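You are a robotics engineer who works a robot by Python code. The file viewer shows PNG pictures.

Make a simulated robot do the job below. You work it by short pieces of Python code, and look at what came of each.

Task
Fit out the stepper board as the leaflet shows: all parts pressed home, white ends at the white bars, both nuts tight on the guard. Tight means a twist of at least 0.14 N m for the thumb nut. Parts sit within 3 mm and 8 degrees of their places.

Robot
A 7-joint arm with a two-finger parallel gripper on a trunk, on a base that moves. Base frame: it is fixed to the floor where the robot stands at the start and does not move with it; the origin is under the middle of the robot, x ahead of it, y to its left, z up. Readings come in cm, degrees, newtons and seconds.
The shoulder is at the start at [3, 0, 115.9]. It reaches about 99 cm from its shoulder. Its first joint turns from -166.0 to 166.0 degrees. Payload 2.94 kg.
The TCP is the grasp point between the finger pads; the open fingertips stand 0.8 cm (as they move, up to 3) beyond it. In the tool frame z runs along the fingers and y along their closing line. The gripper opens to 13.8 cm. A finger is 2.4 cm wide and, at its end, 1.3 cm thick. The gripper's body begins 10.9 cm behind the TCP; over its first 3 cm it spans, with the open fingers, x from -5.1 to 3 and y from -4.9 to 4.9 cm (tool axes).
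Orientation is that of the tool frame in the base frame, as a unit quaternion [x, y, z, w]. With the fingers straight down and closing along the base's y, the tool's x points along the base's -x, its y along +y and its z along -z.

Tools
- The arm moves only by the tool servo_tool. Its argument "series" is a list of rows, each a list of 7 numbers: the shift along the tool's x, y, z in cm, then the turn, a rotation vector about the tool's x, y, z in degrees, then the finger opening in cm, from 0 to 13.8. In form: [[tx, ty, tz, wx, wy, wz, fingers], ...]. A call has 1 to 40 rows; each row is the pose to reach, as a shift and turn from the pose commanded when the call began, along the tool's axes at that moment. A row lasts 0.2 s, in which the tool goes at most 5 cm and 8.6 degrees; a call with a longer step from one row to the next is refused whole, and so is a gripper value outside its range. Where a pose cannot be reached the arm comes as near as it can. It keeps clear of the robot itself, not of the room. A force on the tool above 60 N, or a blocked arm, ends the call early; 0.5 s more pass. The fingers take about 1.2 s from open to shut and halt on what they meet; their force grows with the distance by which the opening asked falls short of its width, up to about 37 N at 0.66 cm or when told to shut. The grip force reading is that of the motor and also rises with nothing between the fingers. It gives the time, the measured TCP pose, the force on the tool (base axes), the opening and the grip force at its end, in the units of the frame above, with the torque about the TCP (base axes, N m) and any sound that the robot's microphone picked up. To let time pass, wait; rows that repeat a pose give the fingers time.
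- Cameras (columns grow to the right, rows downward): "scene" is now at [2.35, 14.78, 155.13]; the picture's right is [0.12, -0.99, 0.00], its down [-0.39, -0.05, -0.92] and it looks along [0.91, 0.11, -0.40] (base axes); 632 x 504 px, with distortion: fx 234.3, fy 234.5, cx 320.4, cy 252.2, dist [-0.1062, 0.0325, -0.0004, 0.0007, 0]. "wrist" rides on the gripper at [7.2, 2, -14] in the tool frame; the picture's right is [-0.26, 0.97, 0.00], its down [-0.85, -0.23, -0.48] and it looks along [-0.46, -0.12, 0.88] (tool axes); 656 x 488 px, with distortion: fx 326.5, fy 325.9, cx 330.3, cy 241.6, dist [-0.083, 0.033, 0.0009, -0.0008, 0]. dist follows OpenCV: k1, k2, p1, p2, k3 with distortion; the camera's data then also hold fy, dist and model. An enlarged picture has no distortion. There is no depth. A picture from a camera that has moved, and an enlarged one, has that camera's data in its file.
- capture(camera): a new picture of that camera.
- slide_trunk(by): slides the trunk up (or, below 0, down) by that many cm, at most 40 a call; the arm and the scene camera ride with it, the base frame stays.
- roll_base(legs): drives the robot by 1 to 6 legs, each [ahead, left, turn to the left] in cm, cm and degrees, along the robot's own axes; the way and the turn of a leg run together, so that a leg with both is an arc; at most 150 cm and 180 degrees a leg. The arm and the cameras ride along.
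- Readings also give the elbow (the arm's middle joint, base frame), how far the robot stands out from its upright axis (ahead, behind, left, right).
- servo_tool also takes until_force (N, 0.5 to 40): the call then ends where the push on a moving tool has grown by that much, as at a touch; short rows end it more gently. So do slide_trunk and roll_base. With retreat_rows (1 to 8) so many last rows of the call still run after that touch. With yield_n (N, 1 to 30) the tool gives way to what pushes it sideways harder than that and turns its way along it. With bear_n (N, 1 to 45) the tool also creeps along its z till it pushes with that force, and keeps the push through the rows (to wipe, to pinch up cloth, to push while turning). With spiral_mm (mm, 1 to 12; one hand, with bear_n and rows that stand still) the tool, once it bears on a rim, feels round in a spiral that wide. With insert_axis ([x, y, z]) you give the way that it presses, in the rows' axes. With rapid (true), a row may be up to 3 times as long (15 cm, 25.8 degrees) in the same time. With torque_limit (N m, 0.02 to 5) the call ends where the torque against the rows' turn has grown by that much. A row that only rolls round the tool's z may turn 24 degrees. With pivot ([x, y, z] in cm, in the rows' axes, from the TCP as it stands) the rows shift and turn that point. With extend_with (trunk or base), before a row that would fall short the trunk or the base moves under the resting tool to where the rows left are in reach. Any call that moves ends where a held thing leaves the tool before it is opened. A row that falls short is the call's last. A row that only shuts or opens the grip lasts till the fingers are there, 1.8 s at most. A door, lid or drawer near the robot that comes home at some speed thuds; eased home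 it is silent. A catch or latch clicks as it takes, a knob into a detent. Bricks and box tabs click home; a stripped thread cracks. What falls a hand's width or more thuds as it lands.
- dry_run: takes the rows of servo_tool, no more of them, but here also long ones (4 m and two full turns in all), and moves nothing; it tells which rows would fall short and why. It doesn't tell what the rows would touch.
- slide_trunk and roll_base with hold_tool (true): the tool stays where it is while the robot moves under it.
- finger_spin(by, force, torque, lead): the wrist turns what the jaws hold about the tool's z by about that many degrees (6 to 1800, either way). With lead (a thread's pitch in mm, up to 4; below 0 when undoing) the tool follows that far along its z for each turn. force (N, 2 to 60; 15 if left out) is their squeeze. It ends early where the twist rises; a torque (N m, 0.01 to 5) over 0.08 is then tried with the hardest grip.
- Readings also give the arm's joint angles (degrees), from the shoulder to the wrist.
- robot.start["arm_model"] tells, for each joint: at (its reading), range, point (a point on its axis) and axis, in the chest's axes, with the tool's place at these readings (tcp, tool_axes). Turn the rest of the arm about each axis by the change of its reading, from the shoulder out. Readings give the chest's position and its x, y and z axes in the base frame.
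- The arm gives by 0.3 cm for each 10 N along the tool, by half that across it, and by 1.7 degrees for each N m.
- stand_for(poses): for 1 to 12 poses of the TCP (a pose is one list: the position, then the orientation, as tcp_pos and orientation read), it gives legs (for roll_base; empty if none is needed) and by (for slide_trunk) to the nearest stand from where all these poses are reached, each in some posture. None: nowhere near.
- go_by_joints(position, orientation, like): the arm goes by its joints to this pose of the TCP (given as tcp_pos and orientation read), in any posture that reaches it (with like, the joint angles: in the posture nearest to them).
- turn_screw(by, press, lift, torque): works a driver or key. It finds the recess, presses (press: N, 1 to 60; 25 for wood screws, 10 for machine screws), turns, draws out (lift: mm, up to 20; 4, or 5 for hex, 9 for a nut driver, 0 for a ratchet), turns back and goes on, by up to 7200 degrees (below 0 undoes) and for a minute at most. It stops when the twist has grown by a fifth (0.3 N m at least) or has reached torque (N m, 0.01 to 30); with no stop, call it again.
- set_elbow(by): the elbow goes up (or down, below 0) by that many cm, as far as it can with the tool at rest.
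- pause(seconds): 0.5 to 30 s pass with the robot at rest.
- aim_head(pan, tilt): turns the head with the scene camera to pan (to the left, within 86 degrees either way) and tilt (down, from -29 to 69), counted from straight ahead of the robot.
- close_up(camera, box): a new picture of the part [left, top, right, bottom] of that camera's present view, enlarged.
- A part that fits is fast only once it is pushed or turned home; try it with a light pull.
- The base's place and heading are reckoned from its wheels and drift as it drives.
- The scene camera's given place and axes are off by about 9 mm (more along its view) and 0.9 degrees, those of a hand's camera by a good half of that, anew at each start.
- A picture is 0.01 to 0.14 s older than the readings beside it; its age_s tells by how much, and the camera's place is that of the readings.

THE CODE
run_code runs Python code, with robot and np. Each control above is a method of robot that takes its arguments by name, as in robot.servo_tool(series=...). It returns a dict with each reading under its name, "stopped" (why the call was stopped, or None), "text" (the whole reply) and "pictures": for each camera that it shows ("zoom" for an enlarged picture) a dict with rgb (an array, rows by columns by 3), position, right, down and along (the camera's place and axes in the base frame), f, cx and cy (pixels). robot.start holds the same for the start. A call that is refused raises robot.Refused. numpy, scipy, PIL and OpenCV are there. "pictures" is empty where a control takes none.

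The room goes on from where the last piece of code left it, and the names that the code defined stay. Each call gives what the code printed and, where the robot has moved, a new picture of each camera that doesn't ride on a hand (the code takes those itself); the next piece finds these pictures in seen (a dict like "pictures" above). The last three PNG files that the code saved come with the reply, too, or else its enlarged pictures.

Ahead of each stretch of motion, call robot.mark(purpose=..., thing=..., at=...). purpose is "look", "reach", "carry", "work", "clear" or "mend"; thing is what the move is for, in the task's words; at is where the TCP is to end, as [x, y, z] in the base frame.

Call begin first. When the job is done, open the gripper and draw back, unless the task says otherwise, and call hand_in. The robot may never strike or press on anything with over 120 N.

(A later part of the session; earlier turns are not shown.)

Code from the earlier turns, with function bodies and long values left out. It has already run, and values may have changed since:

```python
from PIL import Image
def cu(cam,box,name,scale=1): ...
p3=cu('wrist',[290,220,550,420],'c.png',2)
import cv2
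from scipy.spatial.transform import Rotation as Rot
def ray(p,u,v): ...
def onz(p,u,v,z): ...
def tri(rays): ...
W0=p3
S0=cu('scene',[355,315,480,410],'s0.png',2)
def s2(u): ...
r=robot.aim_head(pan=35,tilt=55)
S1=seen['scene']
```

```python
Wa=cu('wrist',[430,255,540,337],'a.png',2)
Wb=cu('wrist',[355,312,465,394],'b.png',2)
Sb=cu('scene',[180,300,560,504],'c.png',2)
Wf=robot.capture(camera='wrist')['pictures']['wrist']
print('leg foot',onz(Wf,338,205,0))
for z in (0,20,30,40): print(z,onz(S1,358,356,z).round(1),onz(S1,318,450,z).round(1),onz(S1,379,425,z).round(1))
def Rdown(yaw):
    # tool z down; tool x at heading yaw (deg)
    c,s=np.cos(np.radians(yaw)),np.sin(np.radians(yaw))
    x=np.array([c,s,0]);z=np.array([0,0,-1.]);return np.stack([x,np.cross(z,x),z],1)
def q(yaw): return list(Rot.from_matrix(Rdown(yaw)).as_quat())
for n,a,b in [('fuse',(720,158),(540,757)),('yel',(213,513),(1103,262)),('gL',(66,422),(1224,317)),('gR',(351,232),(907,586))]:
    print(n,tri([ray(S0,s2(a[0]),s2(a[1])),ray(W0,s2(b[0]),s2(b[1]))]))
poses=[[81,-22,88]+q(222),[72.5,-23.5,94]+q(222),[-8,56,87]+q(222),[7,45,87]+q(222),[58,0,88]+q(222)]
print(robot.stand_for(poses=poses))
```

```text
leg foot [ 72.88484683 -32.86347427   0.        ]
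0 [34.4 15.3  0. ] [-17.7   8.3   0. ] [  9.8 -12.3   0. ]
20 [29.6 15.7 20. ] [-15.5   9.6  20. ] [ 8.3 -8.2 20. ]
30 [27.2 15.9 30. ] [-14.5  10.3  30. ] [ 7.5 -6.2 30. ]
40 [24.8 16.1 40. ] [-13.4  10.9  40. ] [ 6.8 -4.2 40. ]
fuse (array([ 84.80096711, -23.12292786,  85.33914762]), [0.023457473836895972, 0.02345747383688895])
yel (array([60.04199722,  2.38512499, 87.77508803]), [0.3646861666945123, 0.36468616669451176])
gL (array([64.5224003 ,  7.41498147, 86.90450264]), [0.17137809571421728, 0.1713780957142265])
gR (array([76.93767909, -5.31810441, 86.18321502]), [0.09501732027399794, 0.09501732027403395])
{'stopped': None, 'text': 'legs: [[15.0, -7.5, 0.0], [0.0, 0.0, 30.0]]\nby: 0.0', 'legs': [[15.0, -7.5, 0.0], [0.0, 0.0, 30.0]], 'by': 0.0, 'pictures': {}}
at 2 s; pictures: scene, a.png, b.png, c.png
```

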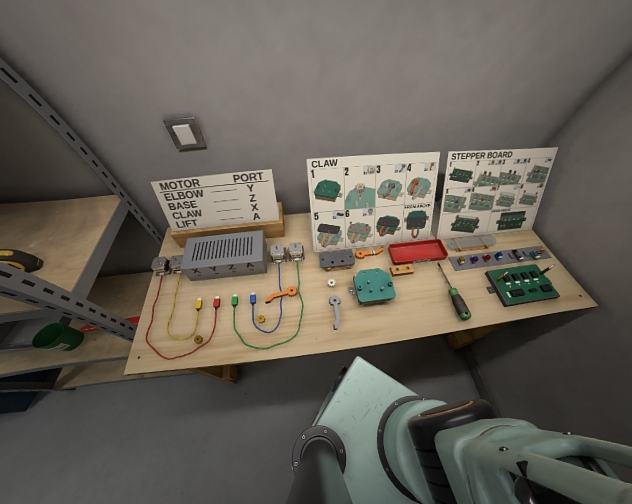

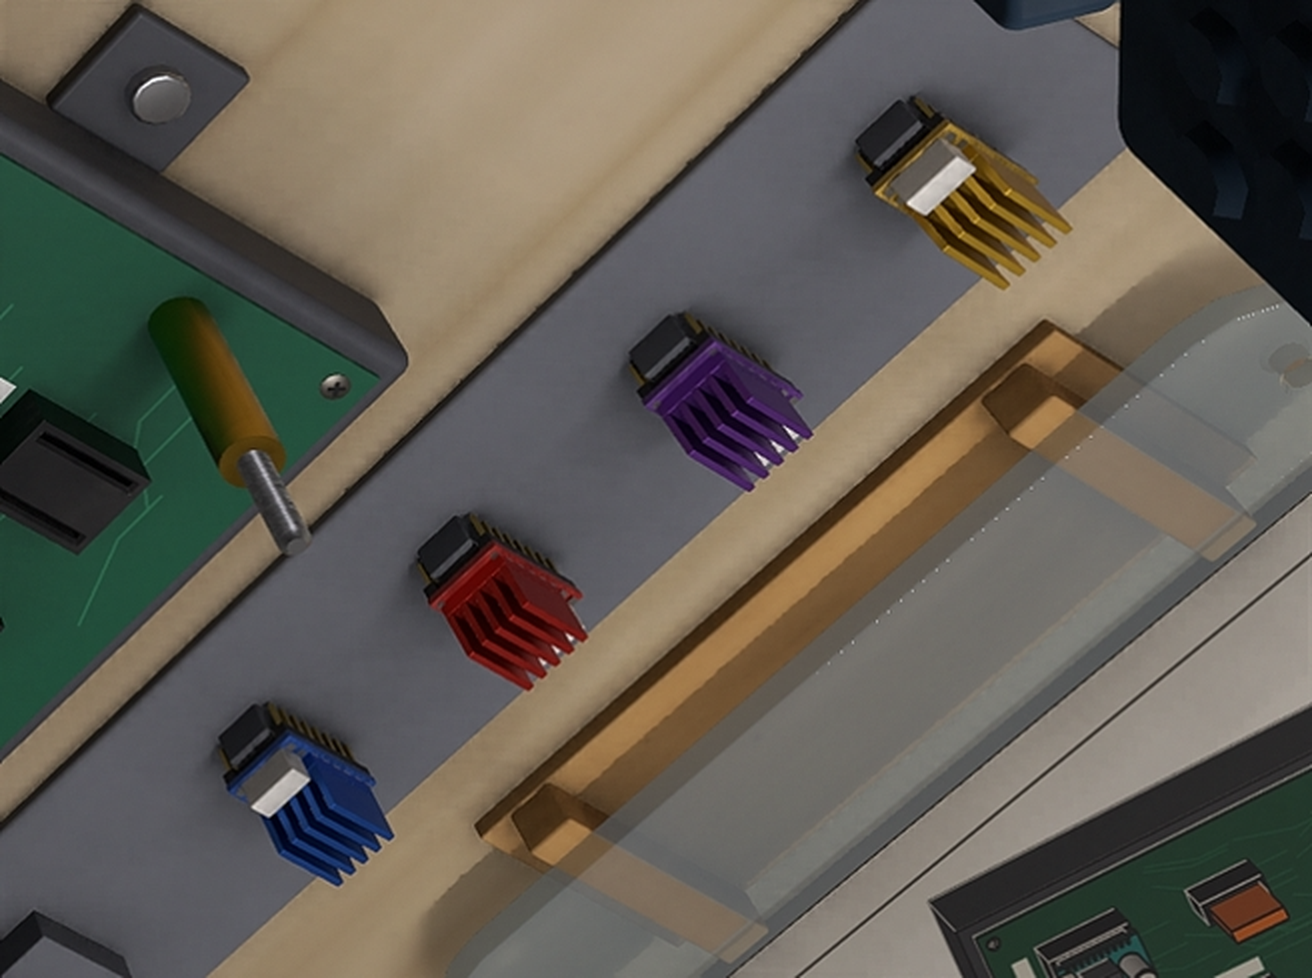

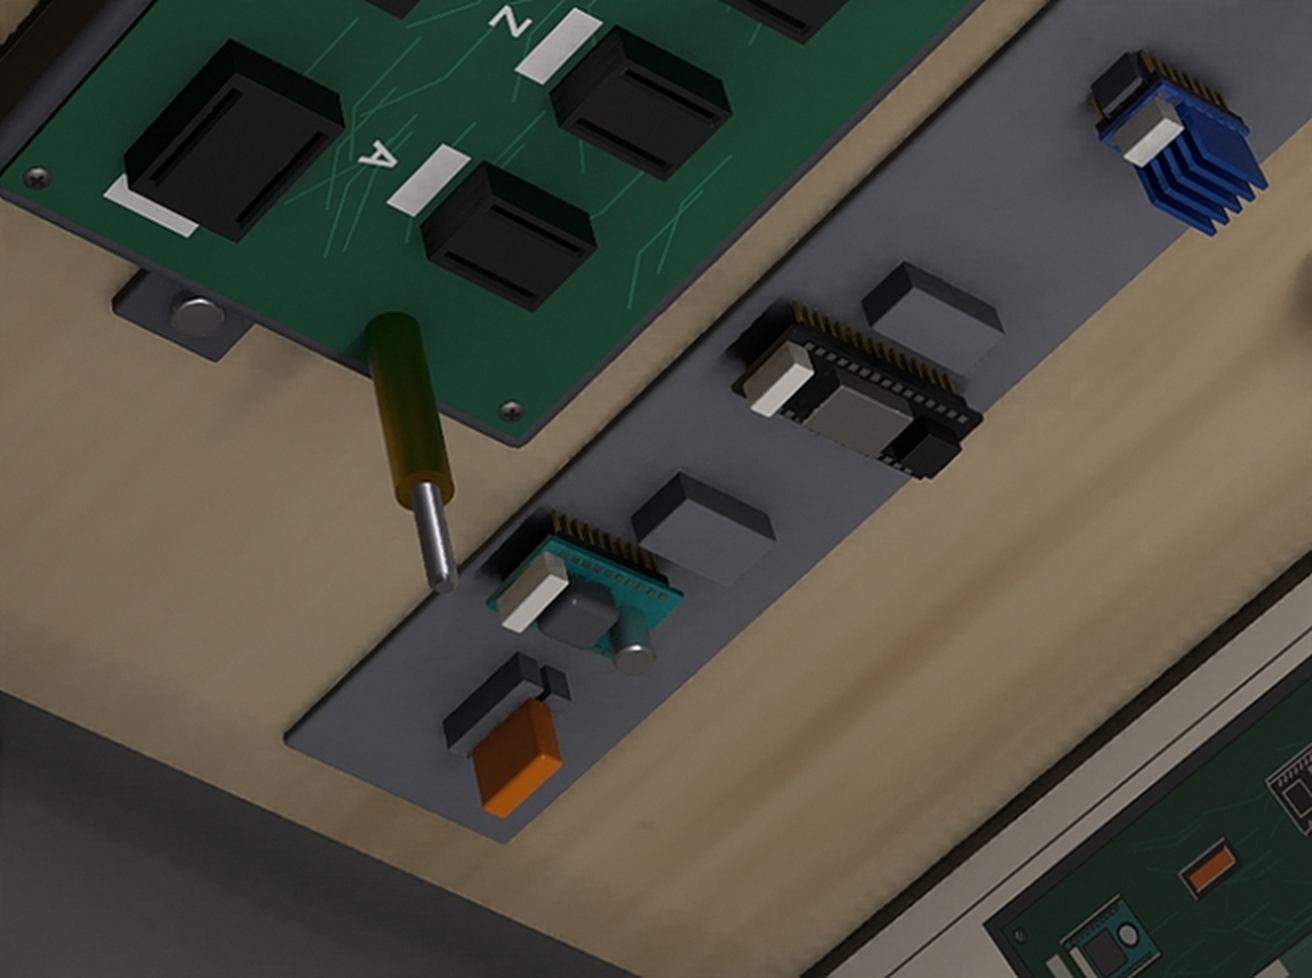

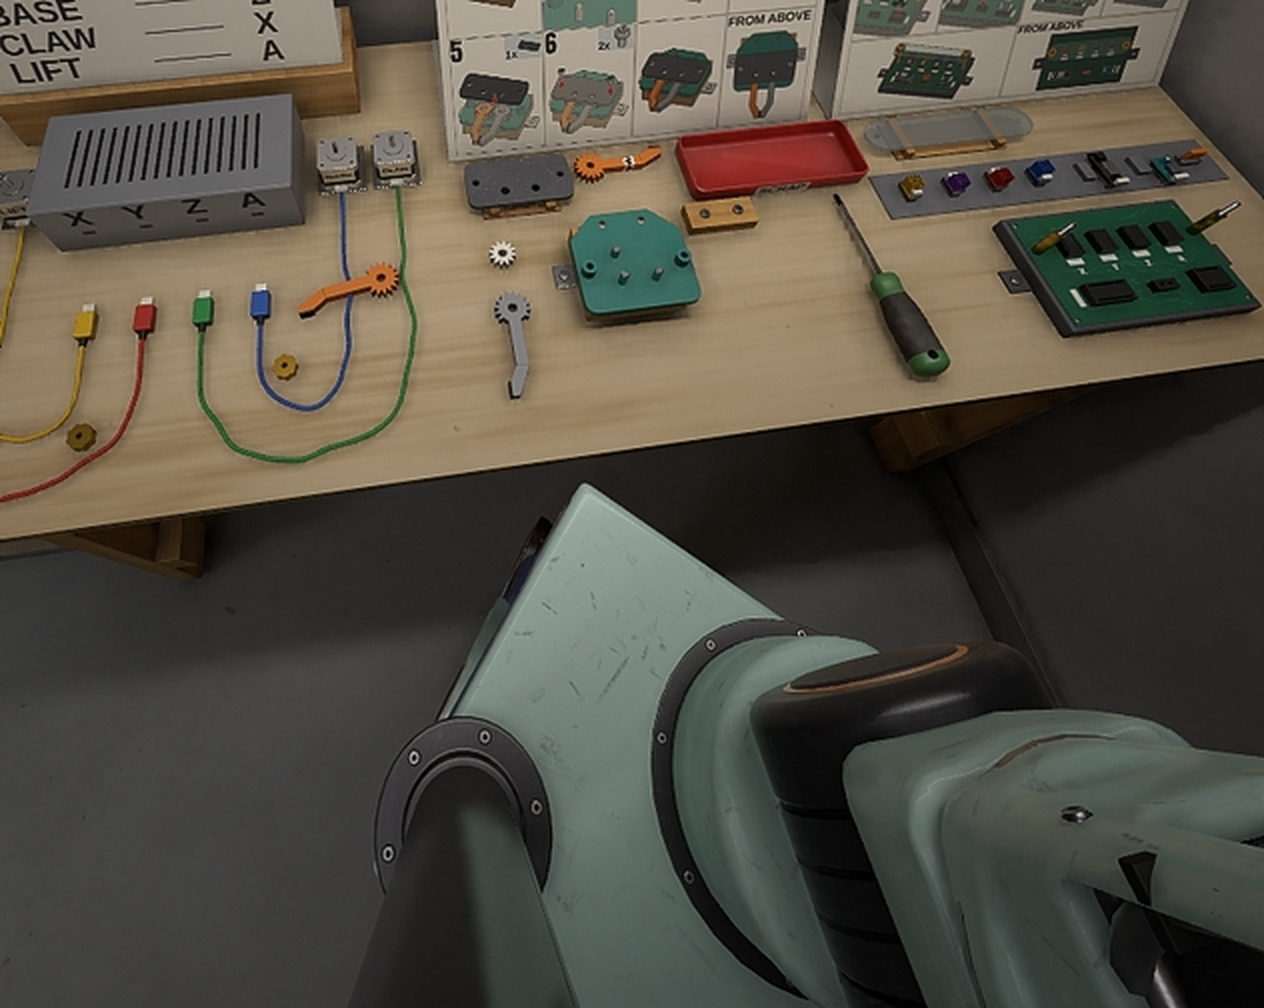

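```python
robot.mark(purpose="reach",thing="yellow driver",at=[43.6,-43.1,122])
r=robot.roll_base(legs=[[17.2,-19.4,0]])
print(r['text'])
robot.mark(purpose="look",thing="stepper board",at=r['tcp_pos'])
r=robot.aim_head(pan=-15,tilt=52)
print(r['text'])
last=r
Wf=robot.capture(camera='wrist')['pictures']['wrist']
Image.fromarray(Wf['rgb']).save('a.png')
```

```text
t: 5.4
tcp_pos: [43.53, -43.03, 121.94]
orientation: [0.0, 1.0, -0.001, 0.0]
wrist_force: [0.7, -1.1, 0.6]
ft_torque: [-0.01, -0.01, 0.0]
width: 13.81
finger_force: 0.0
joint angles: [20.7, -9.1, -21.8, 108.5, -3.4, 80.0, -41.7]
elbow: [17.52, -19.51, 151.73]
trunk travel left (down, up): [-37.9, 7.5]
robot x, y, heading: [17.17, -19.28, 0.1]
stands out: [31.3, 28.3, 29.0, 33.1]
chest position: [17.26, -19.29, 115.94]
chest axes: [[1.0, 0.0008, -0.0001], [-0.0008, 1.0, 0.0002], [0.0001, -0.0002, 1.0]]
head pan, tilt: [34.9, 55.1]
t: 6.5
tcp_pos: [43.55, -43.05, 121.94]
orientation: [0.0, 1.0, -0.001, 0.0]
wrist_force: [0.0, -0.4, -0.2]
ft_torque: [-0.03, 0.0, 0.01]
width: 13.81
finger_force: 0.0
joint angles: [20.7, -9.1, -21.8, 108.5, -3.4, 80.0, -41.7]
elbow: [17.52, -19.51, 151.73]
trunk travel left (down, up): [-37.9, 7.5]
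robot x, y, heading: [17.19, -19.31, 0.1]
stands out: [31.3, 28.3, 28.3, 33.1]
chest position: [17.28, -19.31, 115.94]
chest axes: [[1.0, 0.0008, 0.0], [-0.0008, 1.0, 0.0], [0.0, 0.0, 1.0]]
head pan, tilt: [25.1, 54.3]
cut short: leg 1
at 7 s; pictures: scene, a.png
```

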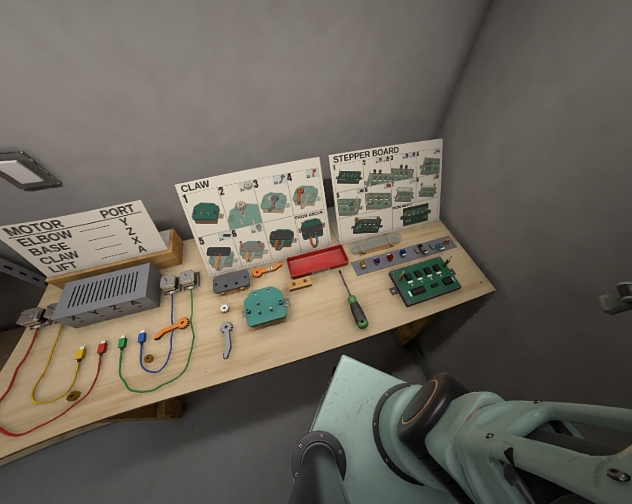

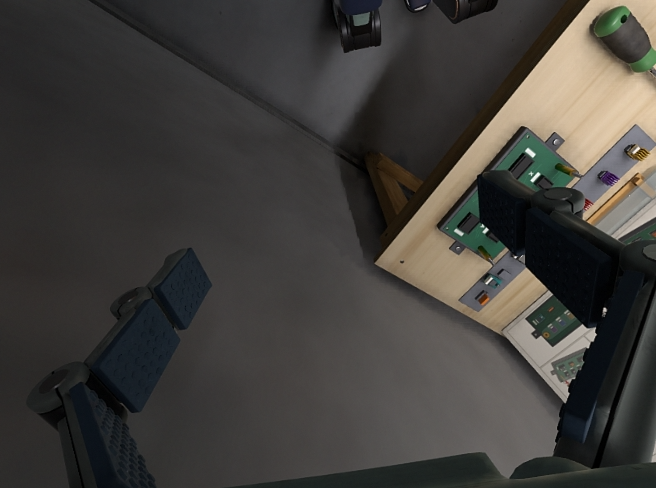

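```python
def camR(p): return np.stack([p['right'],p['down'],p['along']],1)
for i in range(2):
    r=robot.capture(camera='wrist'); p=r['pictures']['wrist']
    print(r['text'])
    R=Rot.from_quat(last['orientation']).as_matrix()
    print(p['position'],R.T@(p['position']-np.array(last['tcp_pos'])),(R.T@camR(p)).T.round(4))
print(r.keys())
Fa=cu('wrist',[10,230,290,440],'a.png',2)
Wc=cu('wrist',[390,110,656,320],'b.png',2)
S2=cu('scene',[350,220,470,315],'c.png',2)
```

```text
taken
[ 36.32 -41.09 135.99] [  7.23         1.93189611 -14.0538919 ] [[-0.2614  0.9652 -0.0013]
 [-0.8491 -0.2307 -0.4751]
 [-0.4589 -0.123   0.8799]]
taken
[ 36.32 -41.09 135.99] [  7.23         1.93189611 -14.0538919 ] [[-0.2614  0.9652 -0.0013]
 [-0.8491 -0.2307 -0.4751]
 [-0.4589 -0.123   0.8799]]
dict_keys(['stopped', 'text', 'taken', 'pictures'])
at 7 s; pictures: a.png, b.png, c.png
```

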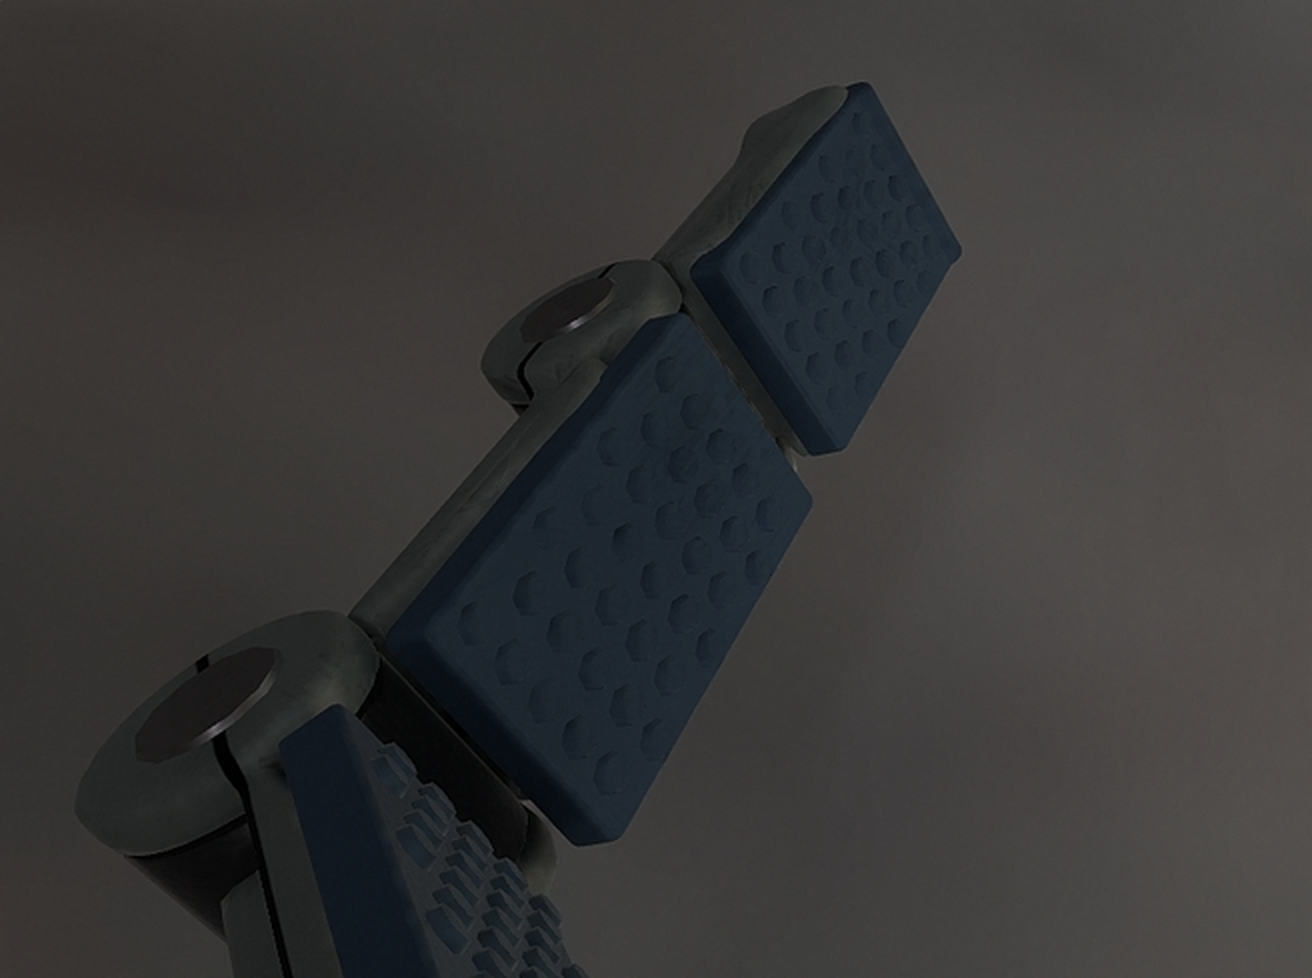

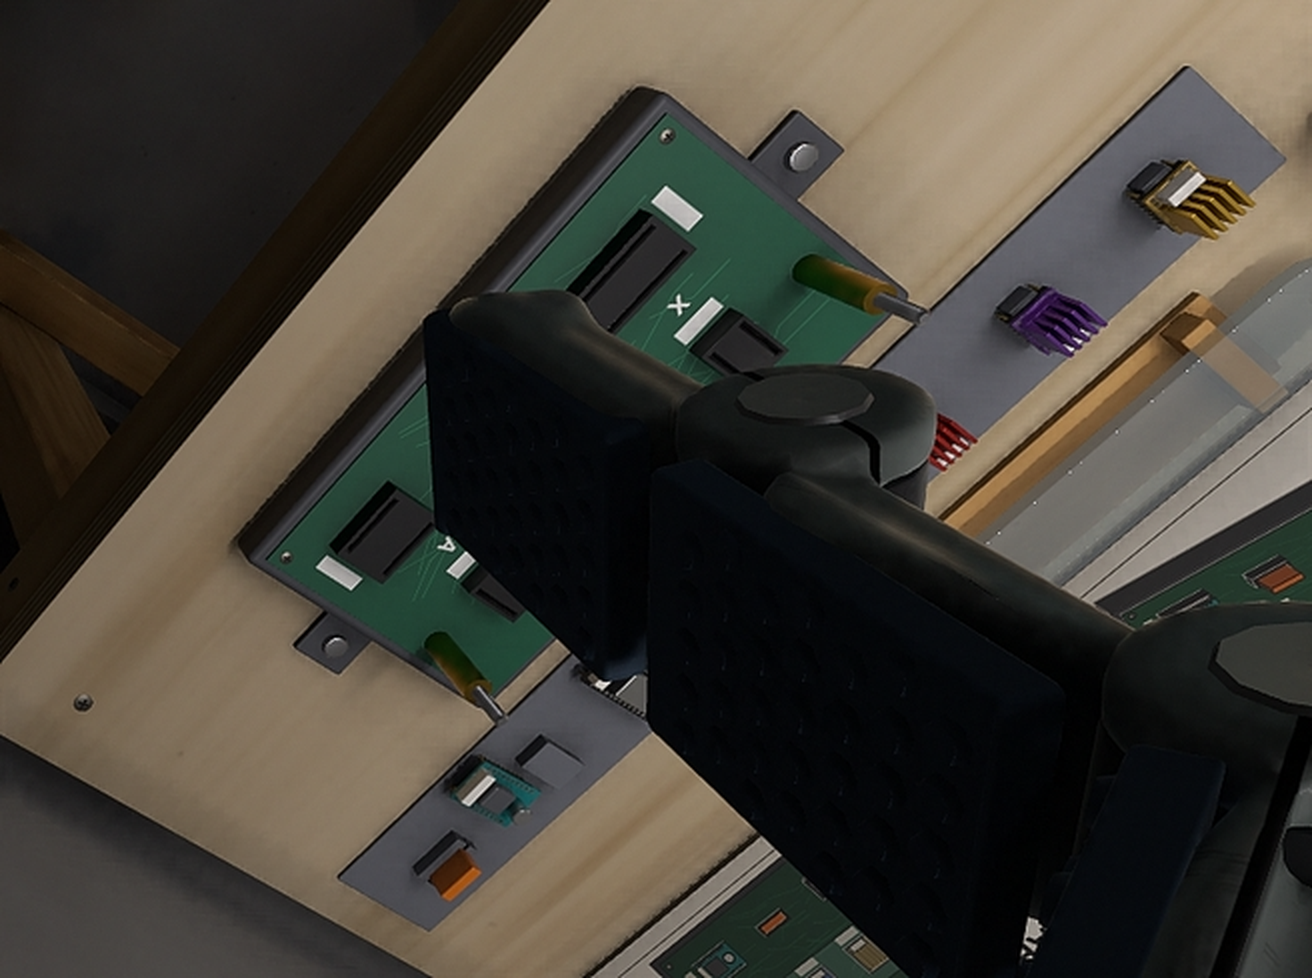

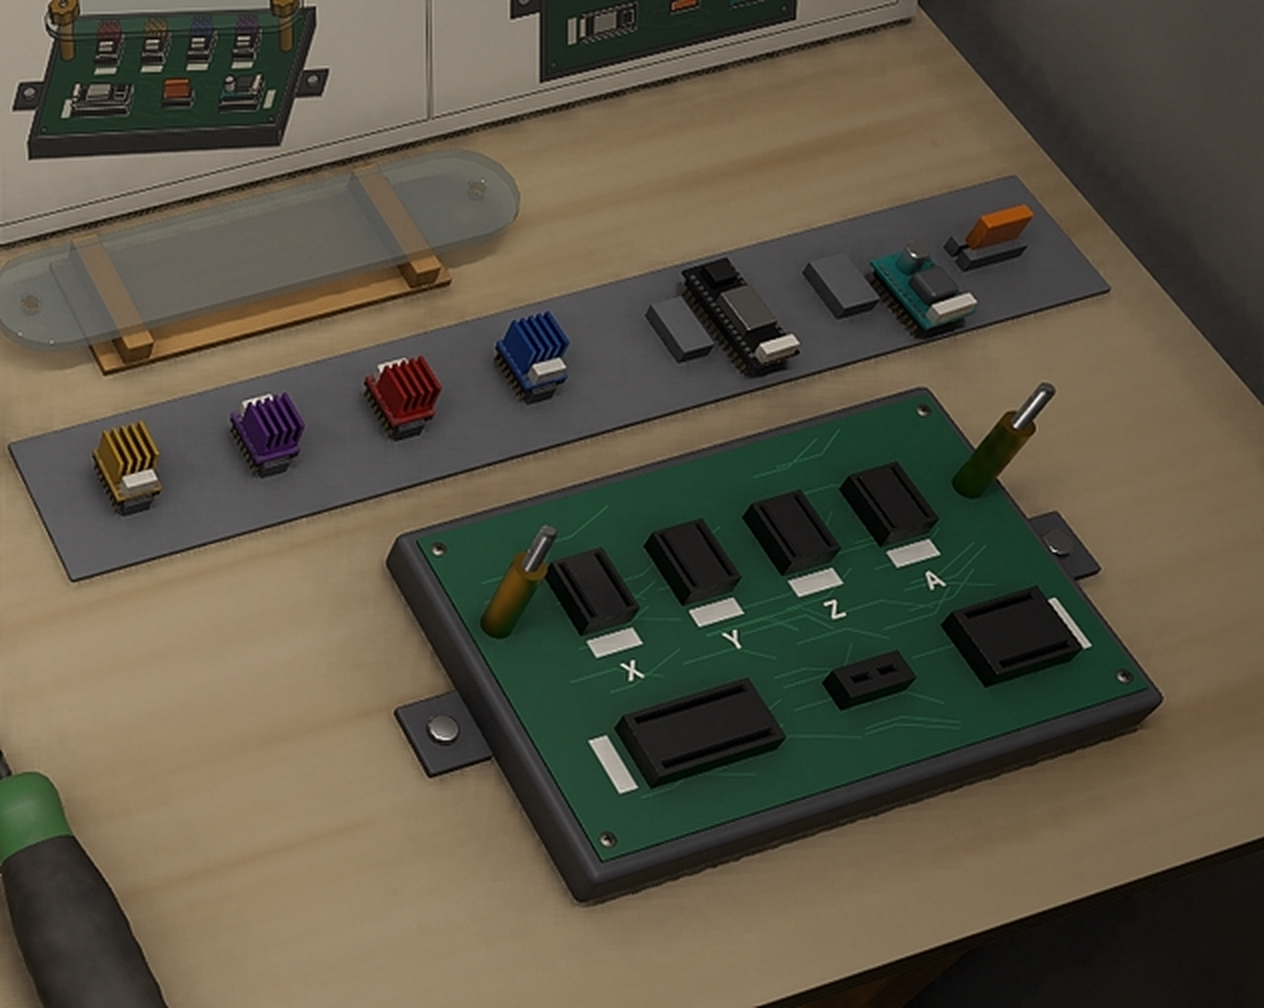

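```python
class St: pass
st=St(); st.p=np.array([43.54,-43.04,121.94]); st.R=Rot.from_quat(last['orientation']).as_matrix(); st.w=13.8; st.last=last
LOG=[]
def yaw_of(R): return np.degrees(np.arctan2(R[1,0],R[0,0]))%360
def meas(r): return np.array(r['tcp_pos'],float),Rot.from_quat(r['orientation']).as_matrix()
SKIP=('orientation','elbow','trunk travel','robot x','stands out','chest','head pan','tcp_pos','wrist_force','ft_torque','width','finger_force','joint angles','t:')
def show(r):
    p,R=meas(r)
    print('t',r['t'],'p',p,'yaw %.2f'%yaw_of(R),'z',R[:,2].round(3),'err',(p-st.p).round(2),'F',r['wrist_force'],'T',r['ft_torque'],'w',r['width'],'ff',r['finger_force'],'stop',r['stopped'])
    print('   j',r['joint angles'],'el',r['elbow'],'ch',r['chest position'],[l for l in r['text'].split('\n') if not l.startswith(SKIP)])
def rows_from(poses):
    rows=[]
    for p,R,w in poses:
        rows.append([*map(float,st.R.T@(np.array(p)-st.p)),*map(float,np.degrees(Rot.from_matrix(st.R.T@R).as_rotvec())),float(w)])
    return rows
def run(poses,**kw):
    r=robot.servo_tool(series=rows_from(poses),**kw)
    st.p,st.R,st.w=np.array(poses[-1][0],float),poses[-1][1],poses[-1][2]
    st.last=r; LOG.append((st.p.copy(),st.R.copy(),r)); show(r)
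    return r
def path(pts,dyaw=None,yaw=None,w=None,v=3.0,wv=7.5,n=None,turn=(0,1),wspan=(0,1),rad=2.0,Rend=None):
    # smooth path through corner points (rounded), easing in and out
    P=[st.p.copy()]+[np.array(p,float) for p in pts]
    dense=[P[0]]
    for i in range(1,len(P)-1):
        a,b,c=P[i-1],P[i],P[i+1]
        r1=min(rad,np.linalg.norm(b-a)*0.5);r2=min(rad,np.linalg.norm(c-b)*0.5)
        A=b+(a-b)/np.linalg.norm(a-b)*r1;C=b+(c-b)/np.linalg.norm(c-b)*r2
        for t in np.linspace(0,1,12): dense.append((1-t)**2*A+2*t*(1-t)*b+t*t*C)
    dense.append(P[-1]);dense=np.array(dense)
    L=np.r_[0,np.cumsum(np.linalg.norm(np.diff(dense,axis=0),axis=1))]
    y0=yaw_of(st.R)
    if Rend is not None and yaw is None: yaw=yaw_of(Rend)
    if yaw is not None:
        d=(yaw-y0+180)%360-180
        if dyaw is not None: d+=360*round((dyaw-d)/360)
        dyaw=d
    if dyaw is None: dyaw=0
    tilt0=Rot.from_matrix(st.R@Rdown(y0).T).as_rotvec()
    tilt1=np.zeros(3) if Rend is None else Rot.from_matrix(Rend@Rdown(y0+dyaw).T).as_rotvec()
    u=np.linspace(0,1,401)
    fy=np.clip((u-turn[0])/(turn[1]-turn[0]),0,1)
    cost=np.r_[0,np.cumsum(np.maximum(np.maximum(np.diff(u)*L[-1]/v,np.diff(fy)*abs(dyaw)/wv),1e-9))]
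    N=n or int(np.ceil(cost[-1]))+2
    sp=np.ones(N)
    if N>=5: sp[[0,-1]]=0.3; sp[[1,-2]]=0.7
    elif N>=3: sp[[0,-1]]=0.5
    f=np.cumsum(sp)/sp.sum()
    out=[]
    w1=st.w if w is None else w
    for k in f:
        uu=np.interp(k*cost[-1],cost,u)
        p=np.array([np.interp(uu*L[-1],L,dense[:,j]) for j in range(3)])
        a=np.clip((uu-turn[0])/(turn[1]-turn[0]),0,1)
        R=Rot.from_rotvec(tilt0*(1-a)+tilt1*a).as_matrix()@Rdown(y0+dyaw*a)
        out.append((p,R,w1 if uu>=wspan[0] else st.w))
    return out
PICS={}
def snap(name,box=None,cam='wrist',scale=2,save=True,gamma=None):
    if box is None: p=robot.capture(camera=cam)['pictures'][cam]
    else: p=robot.close_up(camera=cam,box=[float(b) for b in box])['pictures']['zoom']
    p=dict(p); p['cmd']=(st.p.copy(),st.R.copy()); p['read']=st.last; p['cam']=cam
    PICS[name]=p
    if save: savepic(p['rgb'],name,scale,gamma)
    return p
def savepic(rgb,name,scale=2,gamma=None):
    if gamma: rgb=(255*(rgb/255.)**gamma).astype(np.uint8)
    im=Image.fromarray(rgb); im=im.resize((int(im.width*scale),int(im.height*scale)),Image.LANCZOS); im.save(name+'.png')
poses=path([[56.5,-16,104]],yaw=223)
print(len(poses),robot.dry_run(series=rows_from(poses))['text'])
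robot.mark(purpose="reach",thing="yellow driver",at=[59.5,2,88])
r=run(poses)
snap('w1');snap('s3',cam='scene',box=[350,200,520,340])
```

```text
14 every row is in reach
t 9.7 p [ 56.46 -15.84 104.07] yaw 223.07 z [-0.003 -0.003 -1.   ] err [-0.04  0.16  0.07] F [0.4, -0.6, 0.0] T [0.01, 0.01, 0.03] w 13.81 ff 0.1 stop None
   j [-6.2, 6.6, -0.7, 123.5, -0.1, 50.2, -37.4] el [27.69, -18.53, 151.32] ch [17.28, -19.3, 115.89] ["joints allow a turn about the tool's z of: [210.0, -130.0]"]
at 10 s; pictures: scene, w1.png, s3.png
```

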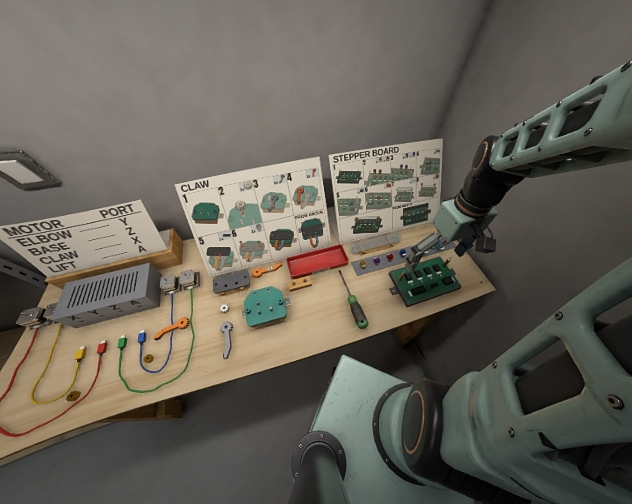

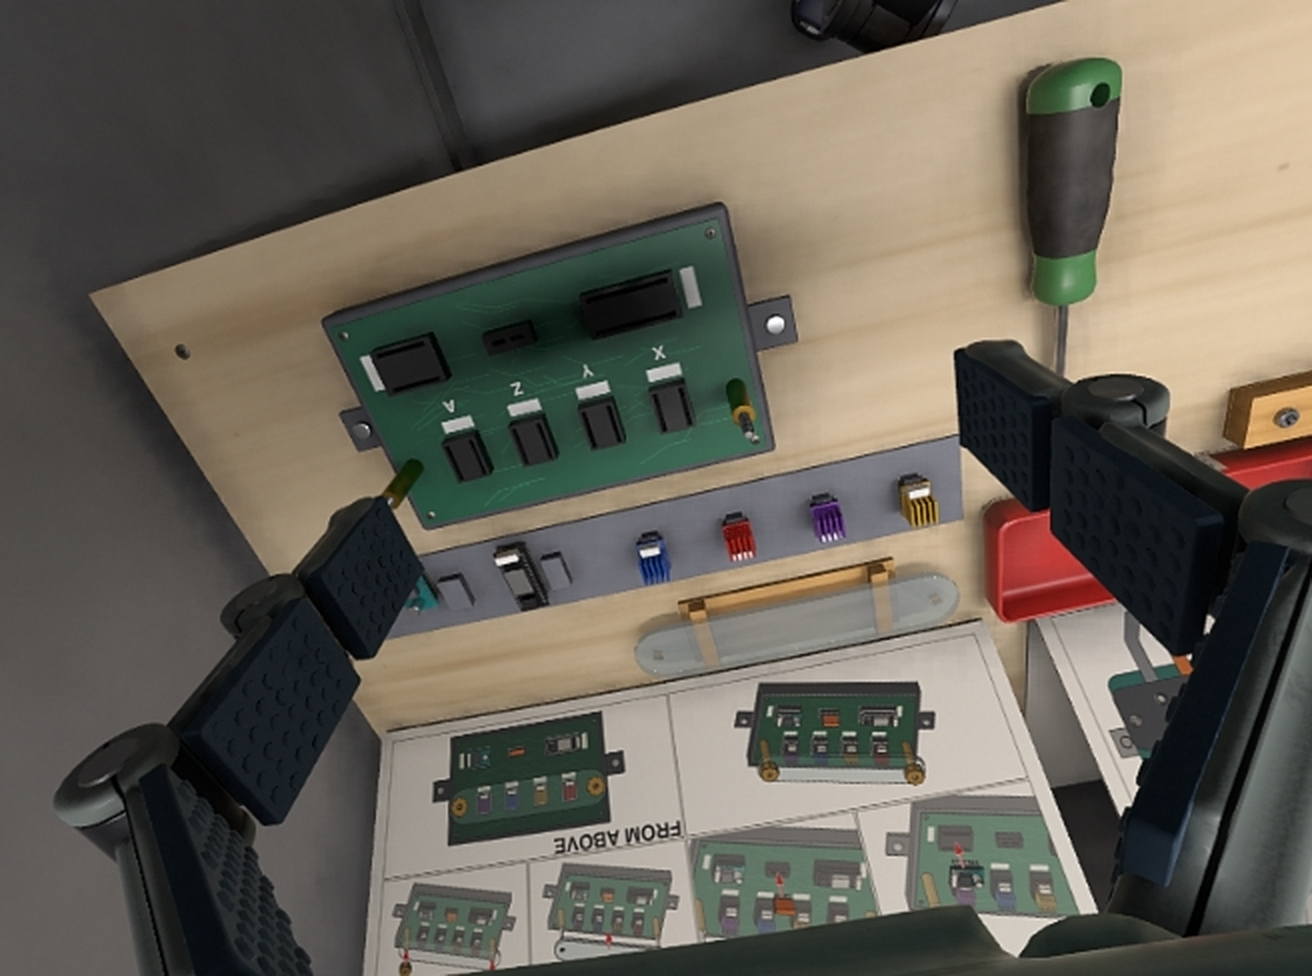

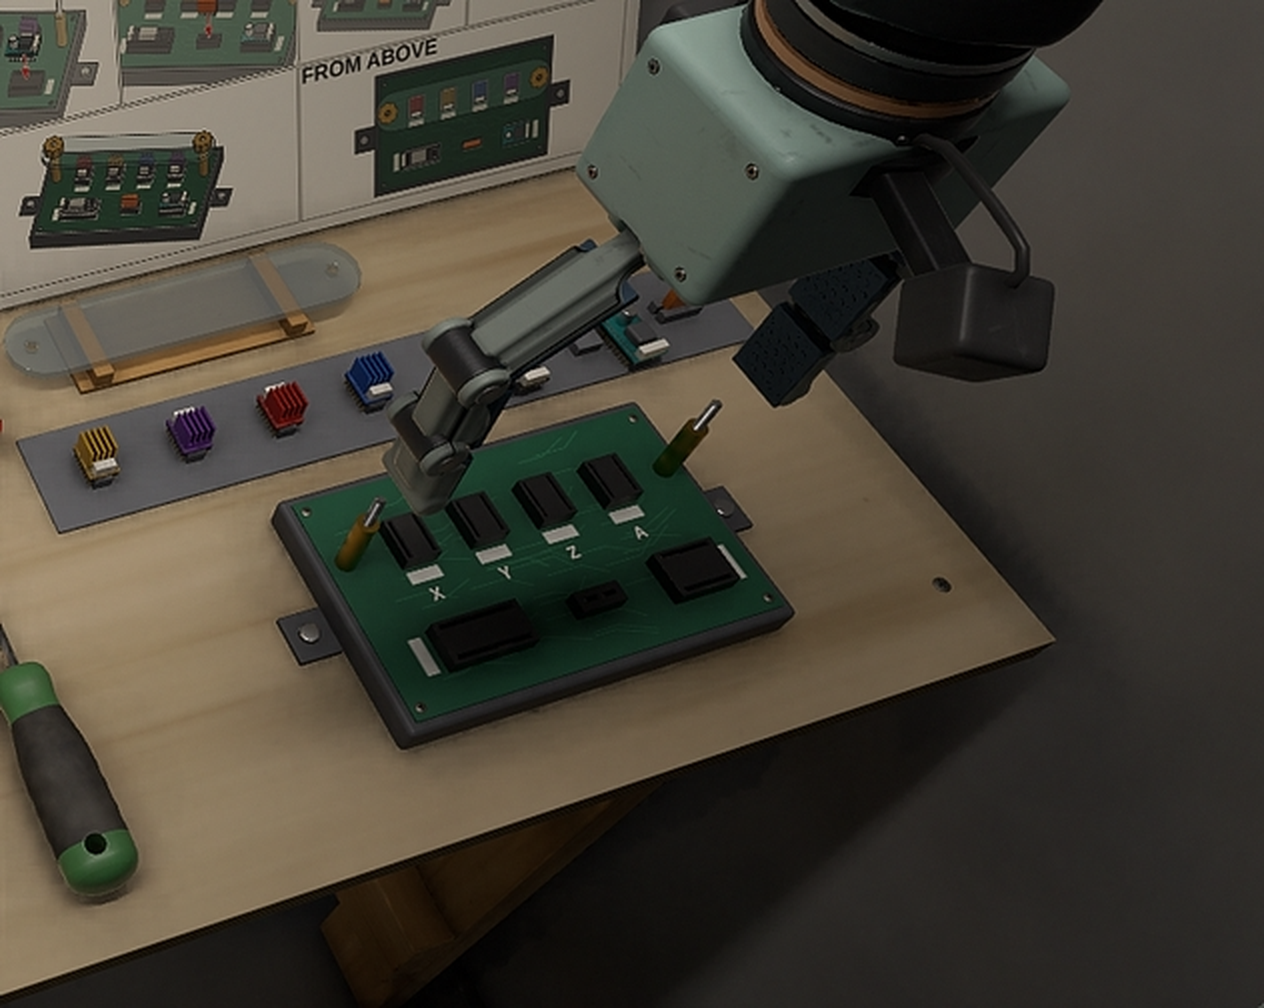

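```python
import time
V={}
def view(name,region,tile=(120,89),cam='wrist'):
    l,t,r_,b=region
    nx=max(1,int(np.ceil((r_-l-8)/(tile[0]-8))));ny=max(1,int(np.ceil((b-t-8)/(tile[1]-8))))
    W,H=(656,488) if cam=='wrist' else (632,504)
    tiles=[]
    for y in (np.linspace(t,b-tile[1],ny) if ny>1 else [(t+b-tile[1])/2]):
        for x in (np.linspace(l,r_-tile[0],nx) if nx>1 else [(l+r_-tile[0])/2]):
            x=int(np.clip(x,0,W-tile[0]));y=int(np.clip(y,0,H-tile[1]))
            tiles.append(robot.close_up(camera=cam,box=[x,y,x+tile[0],y+tile[1]])['pictures']['zoom'])
    if name in V and V[name]['t']==st.last['t']:
        V[name]['tiles']+=tiles; return V[name]
    full=robot.capture(camera=cam)['pictures'][cam]
    V[name]=dict(name=name,tiles=tiles,full=full,cmd=(st.p.copy(),st.R.copy()),read=st.last,t=st.last['t'],cam=cam,o0=np.array(full['position'],float),R0=camR(full))
    u,_,vt=np.linalg.svd(V[name]['R0']);V[name]['R0']=u@vt
    V[name]['o']=V[name]['o0'].copy();V[name]['R']=V[name]['R0'].copy()
    return V[name]
def sample(v,xn,yn):
    p=v['full'];k=p['dist'];r2=xn*xn+yn*yn;g=1+k[0]*r2+k[1]*r2*r2
    xd=xn*g+2*k[2]*xn*yn+k[3]*(r2+2*xn*xn);yd=yn*g+k[2]*(r2+2*yn*yn)+2*k[3]*xn*yn
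    out=cv2.remap(p['rgb'],(xd*p['f']+p['cx']).astype(np.float32),(yd*p['fy']+p['cy']).astype(np.float32),cv2.INTER_CUBIC)
    best=np.zeros(xn.shape)
    for p in v['tiles']:
        U=(xn*p['f']+p['cx']).astype(np.float32);Vv=(yn*p['f']+p['cy']).astype(np.float32)
        h,w=p['rgb'].shape[:2]
        m=np.minimum(np.minimum(U-1,w-2-U),np.minimum(Vv-1,h-2-Vv))
        sc=np.where(m>0,m+round(p['f']/400)*1000,0)
        sel=sc>best
        if sel.any():
            im=cv2.remap(p['rgb'],U,Vv,cv2.INTER_CUBIC);out[sel]=im[sel];best[sel]=sc[sel]
    return out
def proj(v,P):
    c=(np.asarray(P,float)-v['o'])@v['R'];return c[...,0]/c[...,2],c[...,1]/c[...,2]
CR={}
def crop(v,box,name,W=1300,gamma=0.7,save=True):
    # box in (undistorted) full-picture pixels
    p=v['full'];l,t,r_,b=box;s=W/(r_-l);H=int((b-t)*s)
    f=p['f']*s;cx=(p['cx']-l)*s;cy=(p['cy']-t)*s
    X,Y=np.meshgrid(np.arange(W),np.arange(H))
    im=sample(v,(X-cx)/f,(Y-cy)/f)
    im=(255*(im/255.)**gamma).astype(np.uint8)
    CR[name]=dict(v=v,f=f,cx=cx,cy=cy,rgb=im)
    if save: Image.fromarray(im).save(name+'.png')
    return CR[name]
def nrm(c,u,v_): c=CR[c] if isinstance(c,str) else c; return np.array([(u-c['cx'])/c['f'],(v_-c['cy'])/c['f']])
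def cray(c,u,v_):
    c=CR[c] if isinstance(c,str) else c
    d=c['v']['R']@np.r_[nrm(c,u,v_),1];return c['v']['o'],d/np.linalg.norm(d)
def cz(c,u,v_,z): o,d=cray(c,u,v_);return o+d*(z-o[2])/d[2]
t0=time.time()
v1=view('v1',(150,95,490,345))
print(len(v1['tiles']),time.time()-t0,[(t['f'],t['cx'],t['cy']) for t in v1['tiles']][:4],v1['tiles'][0]['along'],v1['full']['along'])
view('v1',(200,330,480,430))
crop(v1,(155,95,400,275),'v1a');crop(v1,(195,215,495,345),'v1b');crop(v1,(200,330,480,430),'v1c')
print(st.R.T@(v1['o0']-st.p),(st.R.T@v1['R0']).T.round(4))
```

```text
9 8.718038320541382 [(1689.8, 967.9, 789.0), (1735.7, 383.7, 796.7), (1694.4, -204.8, 789.3), (1720.6, 974.3, 364.6)] [ 0.4172  0.2201 -0.8818] [ 0.4172  0.2201 -0.8818]
[  7.13356955   2.07161423 -14.21      ] [[-2.611e-01  9.653e-01  5.000e-04]
 [-8.512e-01 -2.300e-01 -4.717e-01]
 [-4.552e-01 -1.236e-01  8.818e-01]]
at 10 s; pictures: v1a.png, v1b.png, v1c.png
```

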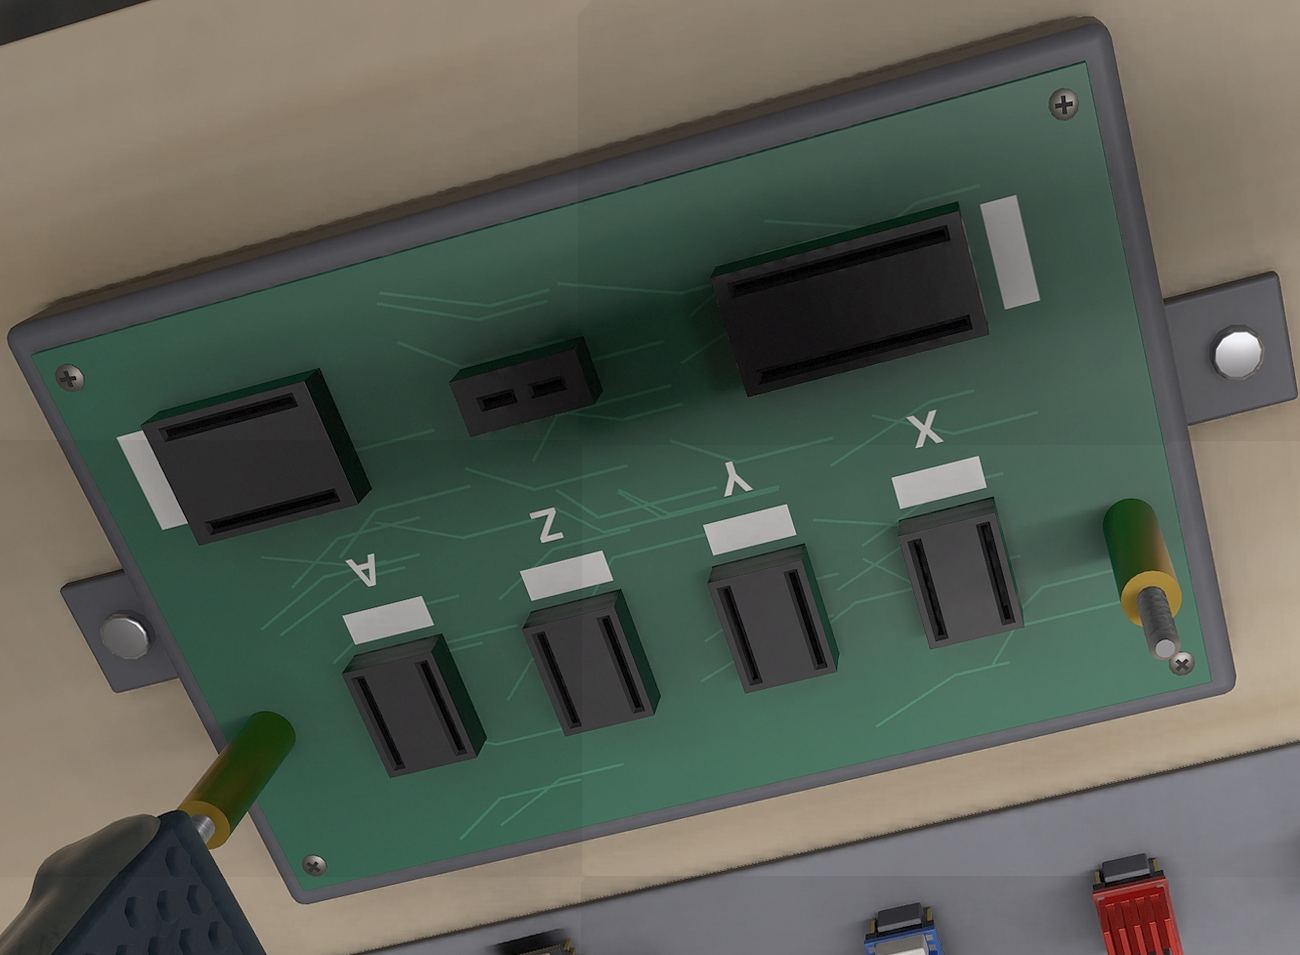

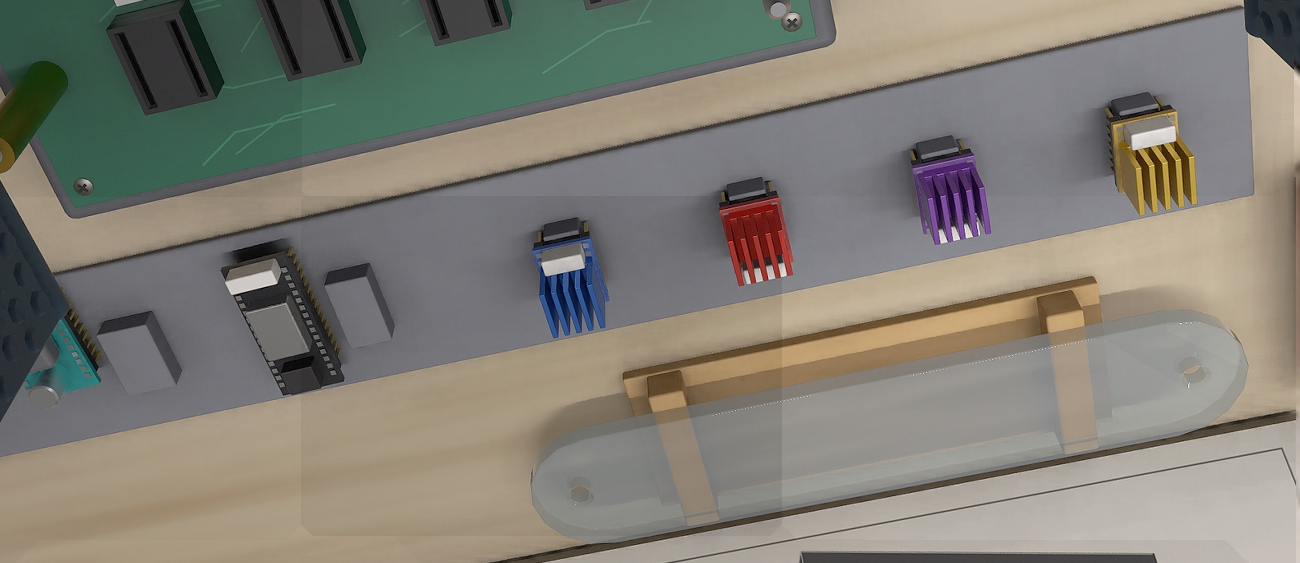

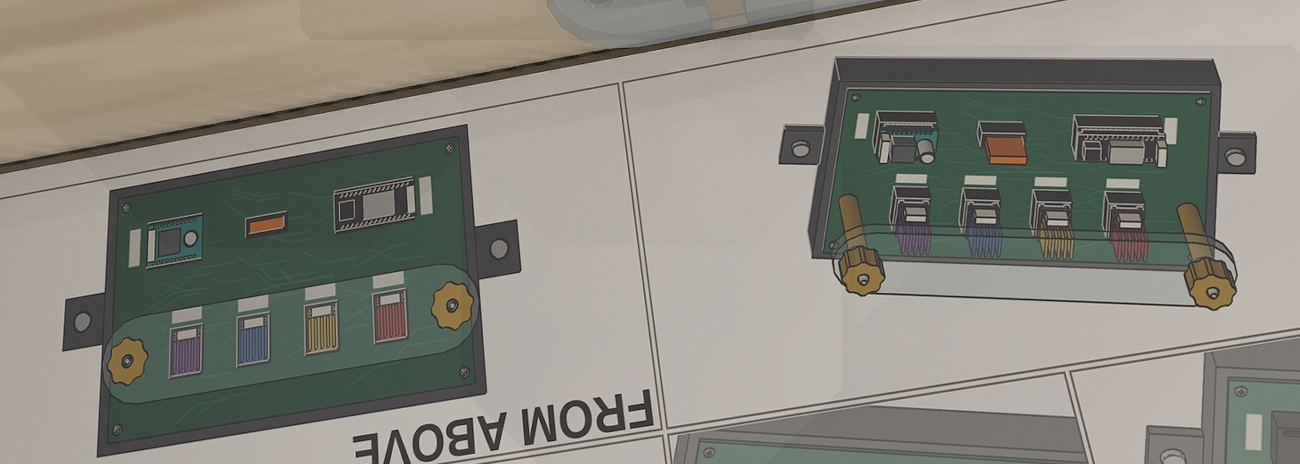

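```python
for n,c,a,b,w in [('hFL','v1a',(1064,104),(607,839),(667,135)),('hFR','v1a',(69,378),(1123,677),(287,557)),('hBL','v1a',(1182,663),(438,550),None),('hBR','v1a',(314,865),(923,410),None),('tabL','v1a',(1239,353),(444,728),(803,156)),('tabR','v1a',(124,637),(1058,546),(336,647)),('postL','v1a',(1165,648),(548,532),(925,318)),('yel','v1b',(1163,183),(131,440),(1222,205))]:
    print(n,tri([cray(c,*a),ray(S2,s2(b[0]),s2(b[1]))]), tri([cray(c,*a),ray(Wc,s2(w[0]),s2(w[1]))]) if w else None)
```

```text
hFL (array([ 52.56943187, -14.92165274,  86.34598485]), [0.6974439501797195, 0.6974439501797302]) (array([ 51.91555793, -15.70960242,  88.54010207]), [0.14517004952295462, 0.14517004952296395])
hFR (array([ 65.60886248, -28.81424787,  85.35047675]), [0.9629013474839507, 0.9629013474839474]) (array([ 63.82373208, -28.73645307,  88.56294205]), [0.09476774805037001, 0.0947677480503988])
hBL (array([60.79813552, -7.60069158, 85.46231967]), [0.3097714571268427, 0.3097714571268338]) None
hBR (array([ 78.30665415, -22.5322567 ,  79.43420893]), [0.2853670746355078, 0.285367074635528]) None
tabL (array([54.99634768, -9.65854932, 84.78064312]), [0.5215877589306533, 0.5215877589306389]) (array([ 54.179738  , -10.69947501,  87.2782911 ]), [0.13757694023724434, 0.13757694023723133])
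tabR (array([ 74.54447664, -28.2894459 ,  79.10397276]), [0.7260042080155764, 0.7260042080155618]) (array([ 69.02194359, -26.90512521,  87.23614053]), [0.07137580984037706, 0.07137580984039267])
postL (array([58.8936847 , -9.95056791, 91.04518393]), [0.3353591282951084, 0.3353591282950989]) (array([ 57.44777243, -11.27263405,  94.35985063]), [0.11040084147968185, 0.1104008414796825])
yel (array([59.65460492,  2.63828624, 86.9771541 ]), [0.21541069107007524, 0.21541069107009278]) (array([58.61616949,  1.05083474, 89.2347541 ]), [0.21965375585606087, 0.21965375585604846])
at 10 s; pictures: none, as the robot has not moved
```

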